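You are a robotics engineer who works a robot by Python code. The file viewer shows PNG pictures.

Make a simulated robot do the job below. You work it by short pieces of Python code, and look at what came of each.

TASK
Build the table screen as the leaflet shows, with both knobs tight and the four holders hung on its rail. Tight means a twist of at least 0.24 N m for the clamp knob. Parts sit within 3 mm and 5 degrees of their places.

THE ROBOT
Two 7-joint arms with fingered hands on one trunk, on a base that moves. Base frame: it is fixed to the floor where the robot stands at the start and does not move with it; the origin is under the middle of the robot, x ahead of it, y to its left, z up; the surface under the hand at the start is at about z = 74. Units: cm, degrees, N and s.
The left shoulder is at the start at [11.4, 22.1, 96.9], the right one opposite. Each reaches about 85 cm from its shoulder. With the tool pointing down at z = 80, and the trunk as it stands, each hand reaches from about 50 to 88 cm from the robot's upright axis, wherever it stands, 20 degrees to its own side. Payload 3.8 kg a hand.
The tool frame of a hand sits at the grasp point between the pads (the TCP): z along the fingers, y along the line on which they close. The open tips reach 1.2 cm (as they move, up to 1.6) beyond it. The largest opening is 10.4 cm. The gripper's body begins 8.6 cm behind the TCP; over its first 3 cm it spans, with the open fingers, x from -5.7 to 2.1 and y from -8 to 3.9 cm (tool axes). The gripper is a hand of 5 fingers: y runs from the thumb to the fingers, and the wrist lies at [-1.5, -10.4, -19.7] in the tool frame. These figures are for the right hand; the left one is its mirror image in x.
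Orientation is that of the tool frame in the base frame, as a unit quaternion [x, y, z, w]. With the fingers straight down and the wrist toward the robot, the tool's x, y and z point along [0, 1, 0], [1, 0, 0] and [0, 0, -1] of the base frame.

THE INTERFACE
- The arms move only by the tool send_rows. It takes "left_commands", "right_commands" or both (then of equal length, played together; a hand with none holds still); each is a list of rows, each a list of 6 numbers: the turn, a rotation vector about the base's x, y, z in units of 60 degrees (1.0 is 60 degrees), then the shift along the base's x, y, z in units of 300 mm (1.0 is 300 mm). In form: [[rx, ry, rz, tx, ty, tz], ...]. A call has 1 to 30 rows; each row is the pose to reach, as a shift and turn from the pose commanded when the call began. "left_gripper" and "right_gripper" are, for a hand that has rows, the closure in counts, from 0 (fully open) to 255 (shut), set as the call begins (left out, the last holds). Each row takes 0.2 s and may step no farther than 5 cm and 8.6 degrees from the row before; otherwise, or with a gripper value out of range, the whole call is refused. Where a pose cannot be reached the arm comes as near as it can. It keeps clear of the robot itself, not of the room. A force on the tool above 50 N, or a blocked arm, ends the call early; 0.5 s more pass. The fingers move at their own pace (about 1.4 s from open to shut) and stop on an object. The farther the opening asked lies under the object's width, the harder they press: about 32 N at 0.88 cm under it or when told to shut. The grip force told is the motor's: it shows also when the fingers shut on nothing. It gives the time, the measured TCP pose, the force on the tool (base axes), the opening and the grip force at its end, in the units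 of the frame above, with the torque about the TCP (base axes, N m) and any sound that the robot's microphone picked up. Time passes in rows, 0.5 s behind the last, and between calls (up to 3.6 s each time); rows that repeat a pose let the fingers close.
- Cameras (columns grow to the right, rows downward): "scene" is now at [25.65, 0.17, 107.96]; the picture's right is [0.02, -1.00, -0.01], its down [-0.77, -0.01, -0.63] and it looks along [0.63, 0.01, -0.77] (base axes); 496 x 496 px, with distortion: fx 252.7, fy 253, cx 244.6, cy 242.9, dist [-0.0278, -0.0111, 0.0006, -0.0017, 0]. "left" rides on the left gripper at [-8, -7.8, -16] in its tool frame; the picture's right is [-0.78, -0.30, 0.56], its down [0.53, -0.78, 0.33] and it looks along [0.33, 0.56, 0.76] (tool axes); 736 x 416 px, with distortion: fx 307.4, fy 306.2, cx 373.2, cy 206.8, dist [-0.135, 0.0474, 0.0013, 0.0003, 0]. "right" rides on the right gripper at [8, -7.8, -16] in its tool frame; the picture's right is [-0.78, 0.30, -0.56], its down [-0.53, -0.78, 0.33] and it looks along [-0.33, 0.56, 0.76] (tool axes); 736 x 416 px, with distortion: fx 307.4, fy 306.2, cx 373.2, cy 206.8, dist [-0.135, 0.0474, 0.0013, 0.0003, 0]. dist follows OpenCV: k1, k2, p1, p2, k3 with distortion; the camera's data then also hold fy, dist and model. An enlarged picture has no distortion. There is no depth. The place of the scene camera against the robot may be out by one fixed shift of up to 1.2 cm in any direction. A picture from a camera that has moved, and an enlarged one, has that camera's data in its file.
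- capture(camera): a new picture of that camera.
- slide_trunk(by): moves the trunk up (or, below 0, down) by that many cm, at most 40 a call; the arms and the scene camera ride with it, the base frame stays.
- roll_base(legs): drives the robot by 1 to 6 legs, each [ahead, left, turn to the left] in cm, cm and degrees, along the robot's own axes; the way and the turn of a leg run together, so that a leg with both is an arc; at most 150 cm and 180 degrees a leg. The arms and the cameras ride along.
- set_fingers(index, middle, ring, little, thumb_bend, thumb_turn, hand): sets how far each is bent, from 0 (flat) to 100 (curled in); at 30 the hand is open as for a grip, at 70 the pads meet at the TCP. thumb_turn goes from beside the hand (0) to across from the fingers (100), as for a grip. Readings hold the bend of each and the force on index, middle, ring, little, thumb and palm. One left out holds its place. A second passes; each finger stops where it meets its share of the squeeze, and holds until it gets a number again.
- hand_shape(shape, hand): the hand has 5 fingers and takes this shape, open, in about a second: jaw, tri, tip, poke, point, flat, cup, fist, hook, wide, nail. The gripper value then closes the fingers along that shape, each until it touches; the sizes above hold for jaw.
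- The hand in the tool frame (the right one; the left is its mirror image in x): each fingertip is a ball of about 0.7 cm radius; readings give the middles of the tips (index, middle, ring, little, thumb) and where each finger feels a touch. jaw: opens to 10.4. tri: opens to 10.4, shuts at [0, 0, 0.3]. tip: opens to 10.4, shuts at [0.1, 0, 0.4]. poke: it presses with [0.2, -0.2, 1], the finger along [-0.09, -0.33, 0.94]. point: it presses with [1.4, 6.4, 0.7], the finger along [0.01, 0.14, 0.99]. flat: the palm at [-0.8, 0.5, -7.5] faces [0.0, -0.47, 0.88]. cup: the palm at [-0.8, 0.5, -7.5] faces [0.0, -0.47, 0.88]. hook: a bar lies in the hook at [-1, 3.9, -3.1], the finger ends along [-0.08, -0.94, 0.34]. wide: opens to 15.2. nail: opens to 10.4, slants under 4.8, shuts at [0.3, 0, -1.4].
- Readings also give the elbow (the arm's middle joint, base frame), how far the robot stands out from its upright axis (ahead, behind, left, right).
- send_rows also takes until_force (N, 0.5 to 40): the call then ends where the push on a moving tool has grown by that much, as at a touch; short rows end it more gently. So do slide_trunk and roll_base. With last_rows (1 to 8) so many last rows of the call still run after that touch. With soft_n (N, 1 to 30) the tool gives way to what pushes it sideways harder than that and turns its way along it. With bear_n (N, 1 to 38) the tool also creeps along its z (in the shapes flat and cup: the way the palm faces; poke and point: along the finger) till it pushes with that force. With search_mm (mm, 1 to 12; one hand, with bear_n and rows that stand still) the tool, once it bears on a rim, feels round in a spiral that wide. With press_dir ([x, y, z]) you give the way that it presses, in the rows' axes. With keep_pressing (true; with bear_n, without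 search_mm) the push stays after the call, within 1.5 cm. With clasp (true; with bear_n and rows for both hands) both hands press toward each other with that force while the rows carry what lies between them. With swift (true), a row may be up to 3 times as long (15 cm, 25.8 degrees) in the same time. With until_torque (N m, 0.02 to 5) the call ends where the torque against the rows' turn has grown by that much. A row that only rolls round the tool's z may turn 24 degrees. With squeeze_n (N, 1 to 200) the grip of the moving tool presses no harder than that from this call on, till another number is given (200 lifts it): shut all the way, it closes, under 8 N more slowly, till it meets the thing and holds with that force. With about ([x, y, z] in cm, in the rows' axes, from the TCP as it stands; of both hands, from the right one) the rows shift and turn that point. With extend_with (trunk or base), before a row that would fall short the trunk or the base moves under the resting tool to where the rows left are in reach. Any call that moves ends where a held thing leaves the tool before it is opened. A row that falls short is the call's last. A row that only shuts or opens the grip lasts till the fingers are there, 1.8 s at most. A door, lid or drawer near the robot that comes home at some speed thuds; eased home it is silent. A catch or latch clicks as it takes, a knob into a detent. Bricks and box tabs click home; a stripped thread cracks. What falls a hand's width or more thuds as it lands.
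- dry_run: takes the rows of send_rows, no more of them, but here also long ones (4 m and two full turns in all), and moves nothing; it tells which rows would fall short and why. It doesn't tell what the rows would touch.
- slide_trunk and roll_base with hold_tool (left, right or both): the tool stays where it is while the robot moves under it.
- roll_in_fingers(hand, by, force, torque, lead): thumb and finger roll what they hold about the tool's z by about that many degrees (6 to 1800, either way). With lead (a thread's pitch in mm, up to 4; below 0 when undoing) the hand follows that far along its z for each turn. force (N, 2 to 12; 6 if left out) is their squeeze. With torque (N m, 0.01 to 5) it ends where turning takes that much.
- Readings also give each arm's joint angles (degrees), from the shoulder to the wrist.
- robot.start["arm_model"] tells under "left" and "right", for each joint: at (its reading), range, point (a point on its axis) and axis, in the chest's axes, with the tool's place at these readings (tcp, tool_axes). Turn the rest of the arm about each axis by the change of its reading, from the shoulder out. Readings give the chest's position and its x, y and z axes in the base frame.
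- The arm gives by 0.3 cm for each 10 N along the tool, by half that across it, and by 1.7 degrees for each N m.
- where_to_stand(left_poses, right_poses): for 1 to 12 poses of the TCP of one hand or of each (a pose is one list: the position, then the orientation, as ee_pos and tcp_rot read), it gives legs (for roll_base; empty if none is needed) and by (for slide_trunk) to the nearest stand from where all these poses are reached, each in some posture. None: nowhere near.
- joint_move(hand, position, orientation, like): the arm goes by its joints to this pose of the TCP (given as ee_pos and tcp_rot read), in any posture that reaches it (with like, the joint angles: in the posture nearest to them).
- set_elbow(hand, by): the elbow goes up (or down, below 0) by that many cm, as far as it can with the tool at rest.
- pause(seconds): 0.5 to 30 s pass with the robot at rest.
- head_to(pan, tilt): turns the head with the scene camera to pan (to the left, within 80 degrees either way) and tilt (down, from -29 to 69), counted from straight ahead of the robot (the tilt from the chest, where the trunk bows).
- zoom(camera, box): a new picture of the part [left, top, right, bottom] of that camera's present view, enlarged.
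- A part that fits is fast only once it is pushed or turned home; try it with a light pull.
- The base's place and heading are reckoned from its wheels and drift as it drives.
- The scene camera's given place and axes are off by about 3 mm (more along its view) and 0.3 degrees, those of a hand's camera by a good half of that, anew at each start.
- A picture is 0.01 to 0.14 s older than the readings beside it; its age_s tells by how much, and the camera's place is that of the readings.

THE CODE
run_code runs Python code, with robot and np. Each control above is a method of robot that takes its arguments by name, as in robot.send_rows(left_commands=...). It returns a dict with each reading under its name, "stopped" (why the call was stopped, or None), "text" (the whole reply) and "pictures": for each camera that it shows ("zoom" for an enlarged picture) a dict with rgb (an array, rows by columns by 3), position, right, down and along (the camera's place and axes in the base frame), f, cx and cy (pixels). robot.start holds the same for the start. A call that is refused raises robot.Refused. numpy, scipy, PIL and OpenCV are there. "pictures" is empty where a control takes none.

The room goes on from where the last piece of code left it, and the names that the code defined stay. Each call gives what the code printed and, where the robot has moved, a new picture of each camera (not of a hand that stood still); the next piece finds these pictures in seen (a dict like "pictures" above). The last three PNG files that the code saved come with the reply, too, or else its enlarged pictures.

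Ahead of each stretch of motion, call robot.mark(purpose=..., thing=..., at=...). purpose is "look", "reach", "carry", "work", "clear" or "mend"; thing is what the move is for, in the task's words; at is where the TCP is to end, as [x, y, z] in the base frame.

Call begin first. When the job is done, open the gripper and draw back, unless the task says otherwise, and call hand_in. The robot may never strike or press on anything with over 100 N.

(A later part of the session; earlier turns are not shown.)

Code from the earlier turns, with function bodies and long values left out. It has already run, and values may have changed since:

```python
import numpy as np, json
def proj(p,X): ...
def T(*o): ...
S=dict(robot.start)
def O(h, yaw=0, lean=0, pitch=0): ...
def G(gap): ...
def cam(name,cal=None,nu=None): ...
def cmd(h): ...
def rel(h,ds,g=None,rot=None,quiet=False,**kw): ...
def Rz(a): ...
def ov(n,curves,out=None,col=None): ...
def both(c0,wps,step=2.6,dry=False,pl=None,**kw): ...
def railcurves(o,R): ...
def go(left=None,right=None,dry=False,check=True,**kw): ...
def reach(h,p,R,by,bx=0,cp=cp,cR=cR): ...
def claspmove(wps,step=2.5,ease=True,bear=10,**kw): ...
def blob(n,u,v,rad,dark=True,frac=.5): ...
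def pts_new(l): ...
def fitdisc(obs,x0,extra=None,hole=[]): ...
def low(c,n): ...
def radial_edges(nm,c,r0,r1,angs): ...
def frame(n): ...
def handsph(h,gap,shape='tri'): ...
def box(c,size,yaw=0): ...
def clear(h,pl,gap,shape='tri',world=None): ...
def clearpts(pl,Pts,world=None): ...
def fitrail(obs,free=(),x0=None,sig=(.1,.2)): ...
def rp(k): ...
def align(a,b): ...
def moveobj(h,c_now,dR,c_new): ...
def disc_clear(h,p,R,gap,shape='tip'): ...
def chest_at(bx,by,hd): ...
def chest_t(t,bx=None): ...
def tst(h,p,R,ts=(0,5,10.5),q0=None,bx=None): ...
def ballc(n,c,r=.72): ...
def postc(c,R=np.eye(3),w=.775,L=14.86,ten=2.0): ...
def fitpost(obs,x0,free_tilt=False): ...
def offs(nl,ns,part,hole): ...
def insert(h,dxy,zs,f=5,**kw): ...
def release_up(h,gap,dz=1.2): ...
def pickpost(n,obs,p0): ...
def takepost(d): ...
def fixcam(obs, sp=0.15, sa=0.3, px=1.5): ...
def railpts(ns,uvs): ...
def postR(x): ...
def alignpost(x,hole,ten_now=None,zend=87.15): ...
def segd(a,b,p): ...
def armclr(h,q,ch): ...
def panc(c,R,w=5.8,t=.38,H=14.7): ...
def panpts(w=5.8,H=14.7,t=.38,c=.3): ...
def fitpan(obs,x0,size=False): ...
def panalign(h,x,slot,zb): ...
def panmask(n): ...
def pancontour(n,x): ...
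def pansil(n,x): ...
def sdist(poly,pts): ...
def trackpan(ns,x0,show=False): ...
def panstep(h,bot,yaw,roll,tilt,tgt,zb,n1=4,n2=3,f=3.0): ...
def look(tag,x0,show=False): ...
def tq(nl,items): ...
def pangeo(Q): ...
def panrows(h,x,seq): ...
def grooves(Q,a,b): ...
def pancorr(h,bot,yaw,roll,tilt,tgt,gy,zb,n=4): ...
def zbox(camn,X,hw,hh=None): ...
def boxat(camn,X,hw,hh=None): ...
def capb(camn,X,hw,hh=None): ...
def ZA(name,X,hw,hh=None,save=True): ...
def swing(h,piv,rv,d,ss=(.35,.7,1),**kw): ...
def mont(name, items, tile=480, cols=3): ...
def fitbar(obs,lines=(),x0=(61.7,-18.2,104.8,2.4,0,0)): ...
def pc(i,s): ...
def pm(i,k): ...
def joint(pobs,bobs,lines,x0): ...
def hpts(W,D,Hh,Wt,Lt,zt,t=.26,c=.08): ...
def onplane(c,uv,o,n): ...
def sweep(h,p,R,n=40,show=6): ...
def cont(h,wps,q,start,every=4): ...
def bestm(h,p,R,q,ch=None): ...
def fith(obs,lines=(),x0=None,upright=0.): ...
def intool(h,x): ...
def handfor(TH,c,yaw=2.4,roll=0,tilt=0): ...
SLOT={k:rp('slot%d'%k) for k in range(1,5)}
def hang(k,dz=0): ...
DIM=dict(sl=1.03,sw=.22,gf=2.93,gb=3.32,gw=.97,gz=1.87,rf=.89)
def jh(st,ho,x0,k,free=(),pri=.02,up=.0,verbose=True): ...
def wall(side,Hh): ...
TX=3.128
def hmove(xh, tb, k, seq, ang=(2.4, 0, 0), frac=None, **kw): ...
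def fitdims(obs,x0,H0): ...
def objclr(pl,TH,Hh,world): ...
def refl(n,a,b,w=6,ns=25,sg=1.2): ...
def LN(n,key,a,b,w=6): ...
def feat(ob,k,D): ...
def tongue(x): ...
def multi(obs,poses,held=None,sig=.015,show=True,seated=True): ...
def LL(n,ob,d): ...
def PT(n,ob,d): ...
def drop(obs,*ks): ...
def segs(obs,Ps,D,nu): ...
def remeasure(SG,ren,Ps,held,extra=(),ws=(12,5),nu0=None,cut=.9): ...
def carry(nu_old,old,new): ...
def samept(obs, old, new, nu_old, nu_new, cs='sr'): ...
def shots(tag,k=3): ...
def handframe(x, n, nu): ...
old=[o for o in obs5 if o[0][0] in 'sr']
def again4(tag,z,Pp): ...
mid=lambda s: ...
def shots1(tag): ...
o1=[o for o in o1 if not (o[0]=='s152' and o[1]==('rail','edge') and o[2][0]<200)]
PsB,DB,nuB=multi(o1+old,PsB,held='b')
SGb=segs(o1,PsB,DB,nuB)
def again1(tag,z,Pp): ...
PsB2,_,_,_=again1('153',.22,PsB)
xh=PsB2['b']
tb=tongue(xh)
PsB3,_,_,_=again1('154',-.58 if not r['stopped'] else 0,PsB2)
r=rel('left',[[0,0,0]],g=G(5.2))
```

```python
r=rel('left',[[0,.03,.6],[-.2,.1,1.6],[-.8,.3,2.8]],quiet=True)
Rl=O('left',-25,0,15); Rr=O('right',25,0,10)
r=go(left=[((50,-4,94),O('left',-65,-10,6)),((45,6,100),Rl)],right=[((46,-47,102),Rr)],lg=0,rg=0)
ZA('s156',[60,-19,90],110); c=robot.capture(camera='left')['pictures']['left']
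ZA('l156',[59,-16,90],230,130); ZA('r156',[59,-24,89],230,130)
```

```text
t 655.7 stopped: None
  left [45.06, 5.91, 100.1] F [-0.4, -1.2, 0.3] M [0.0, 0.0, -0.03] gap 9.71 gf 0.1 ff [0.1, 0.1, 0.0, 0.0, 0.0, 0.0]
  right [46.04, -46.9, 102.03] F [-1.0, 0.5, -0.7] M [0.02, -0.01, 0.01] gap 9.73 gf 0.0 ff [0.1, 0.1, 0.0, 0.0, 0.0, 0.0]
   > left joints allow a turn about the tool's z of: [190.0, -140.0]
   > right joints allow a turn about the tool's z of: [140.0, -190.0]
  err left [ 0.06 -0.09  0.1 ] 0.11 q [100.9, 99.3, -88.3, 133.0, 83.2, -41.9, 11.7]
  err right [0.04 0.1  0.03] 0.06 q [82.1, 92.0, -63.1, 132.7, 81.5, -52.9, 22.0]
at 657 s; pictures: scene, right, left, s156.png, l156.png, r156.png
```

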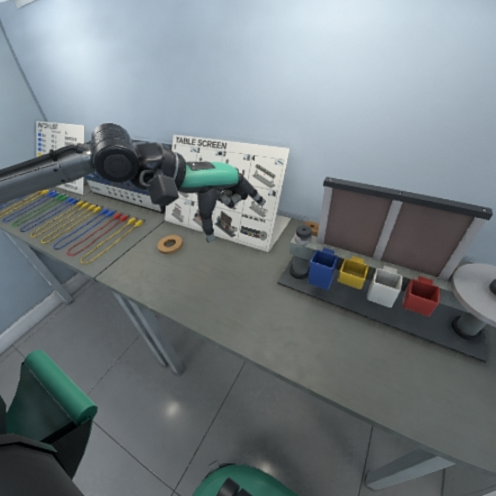

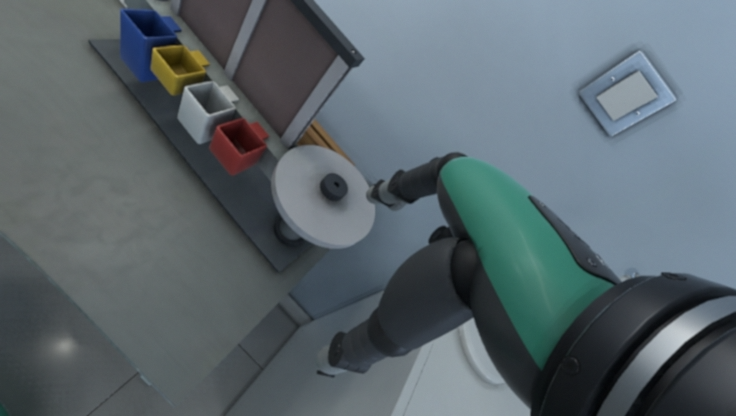

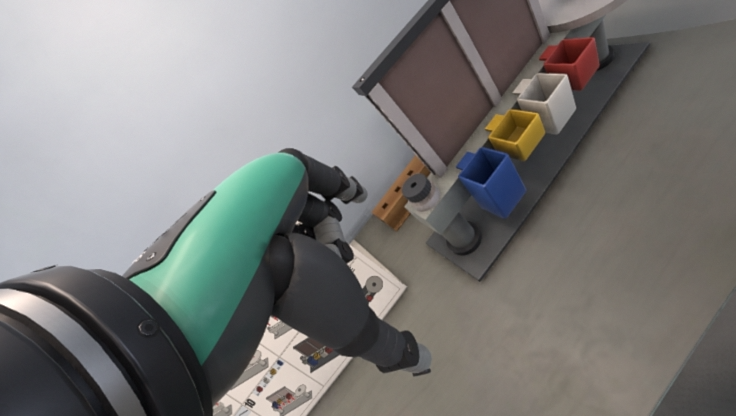

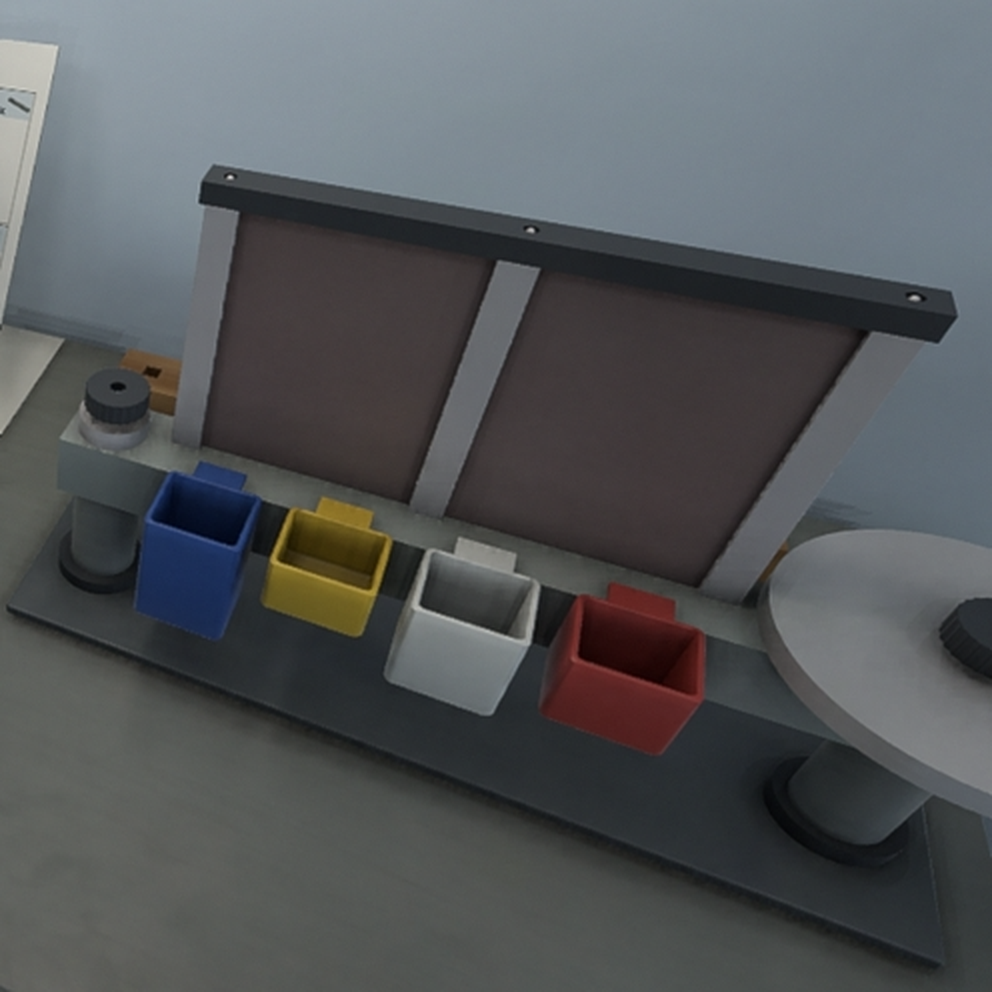

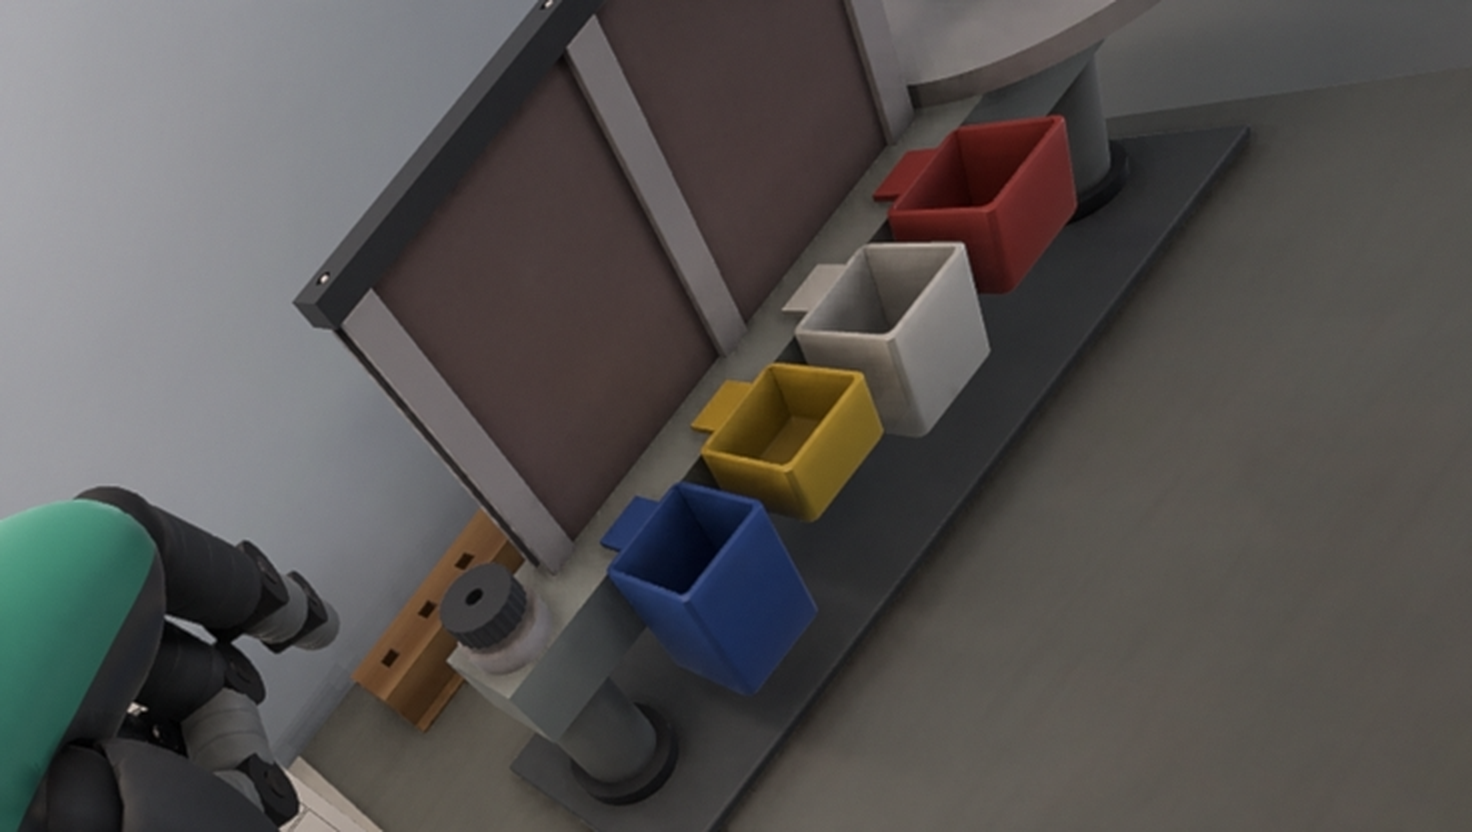

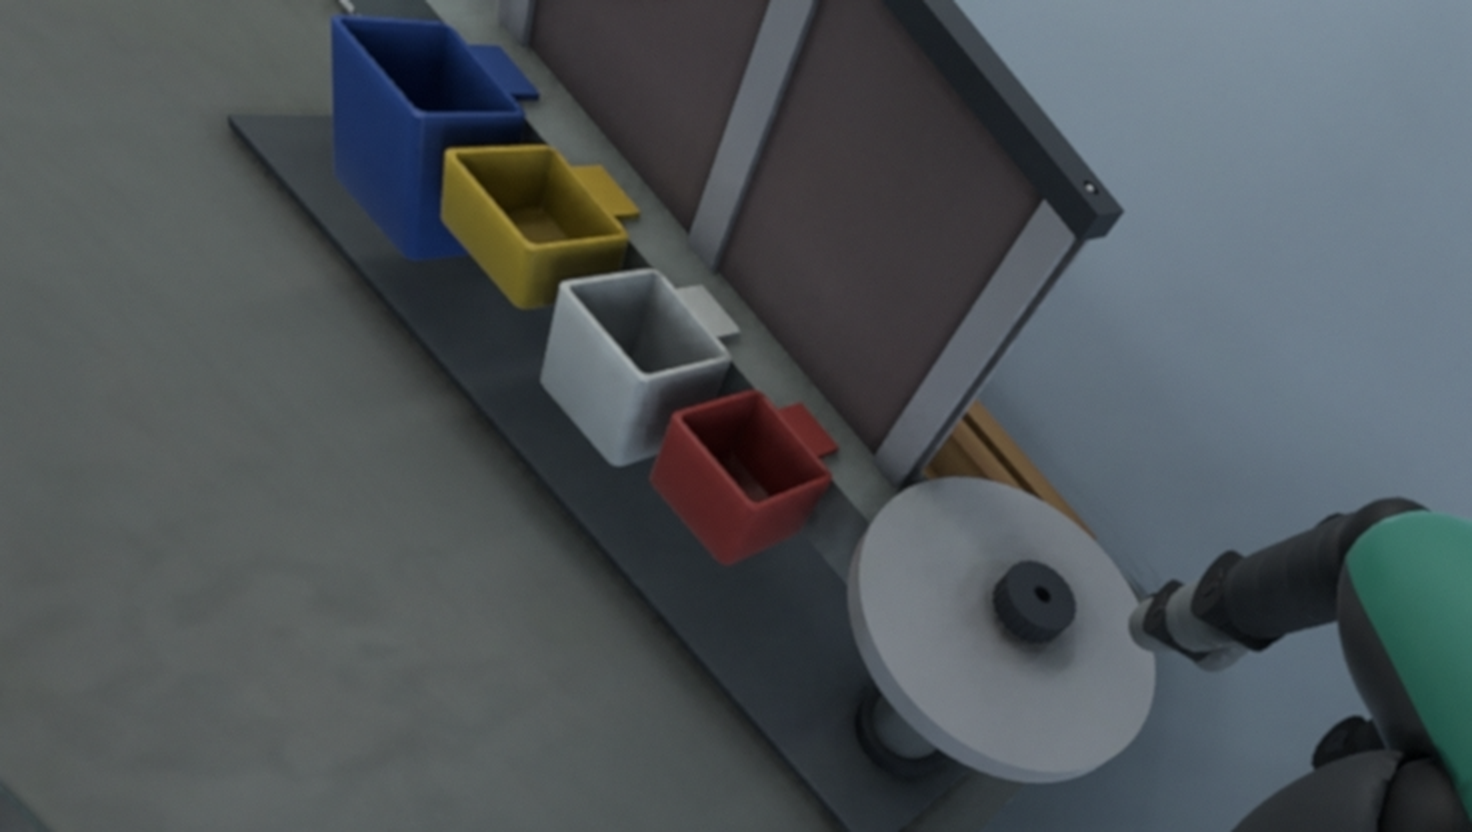

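```python
mont('m157',[('l157a',[60.03,-1.76,88],42),('r157a',[61.66,-39.6,88.6],40),('s157a',[60.03,-1.76,88],20),('l157b',[61.2,-5.8,102],32),('r157b',[62.2,-30.7,102],36),('l157c',[60.03,-1.76,77],42)],tile=440)
print([T(('l157a',*proj(cam('l157a'),[[60.03,-1.76,89.66]])[0]),('s157a',*proj(cam('s157a'),[[60.03,-1.76,89.66]])[0]))[0].round(2)], proj(cam('l157a'),[[60.03,-1.76,89.66]]).round(0), proj(cam('s157a'),[[60.03,-1.76,89.66]]).round(0), proj(cam('r157a'),[[61.66,-39.6,89.66]]).round(0))
```

```text
[array([60.03, -1.76, 89.66])] [[186. 176.]] [[1085.  149.]] [[675. 198.]]
at 660 s; pictures: m157.png
```

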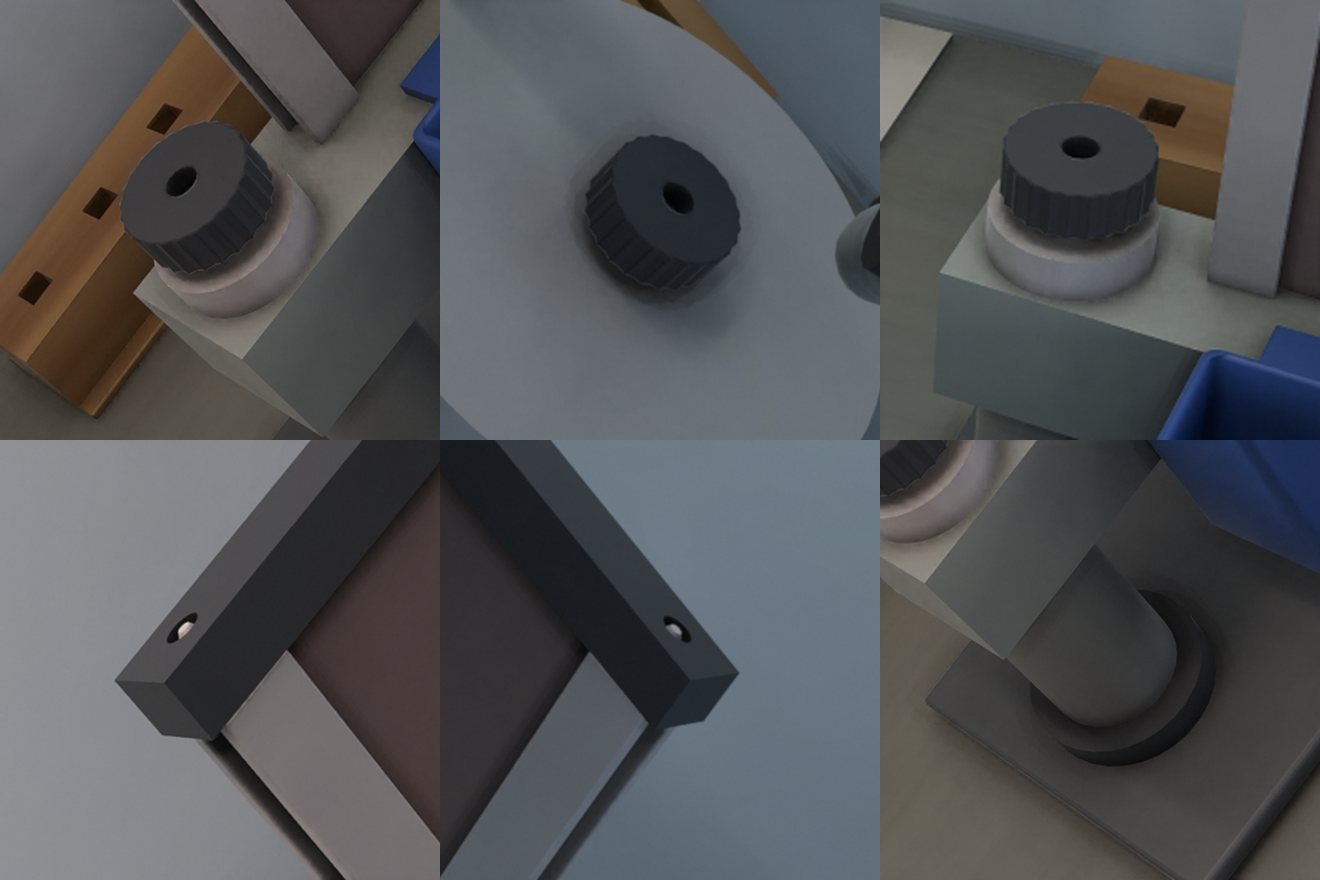

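Request:
hand_in()

```text
Handed in.
```

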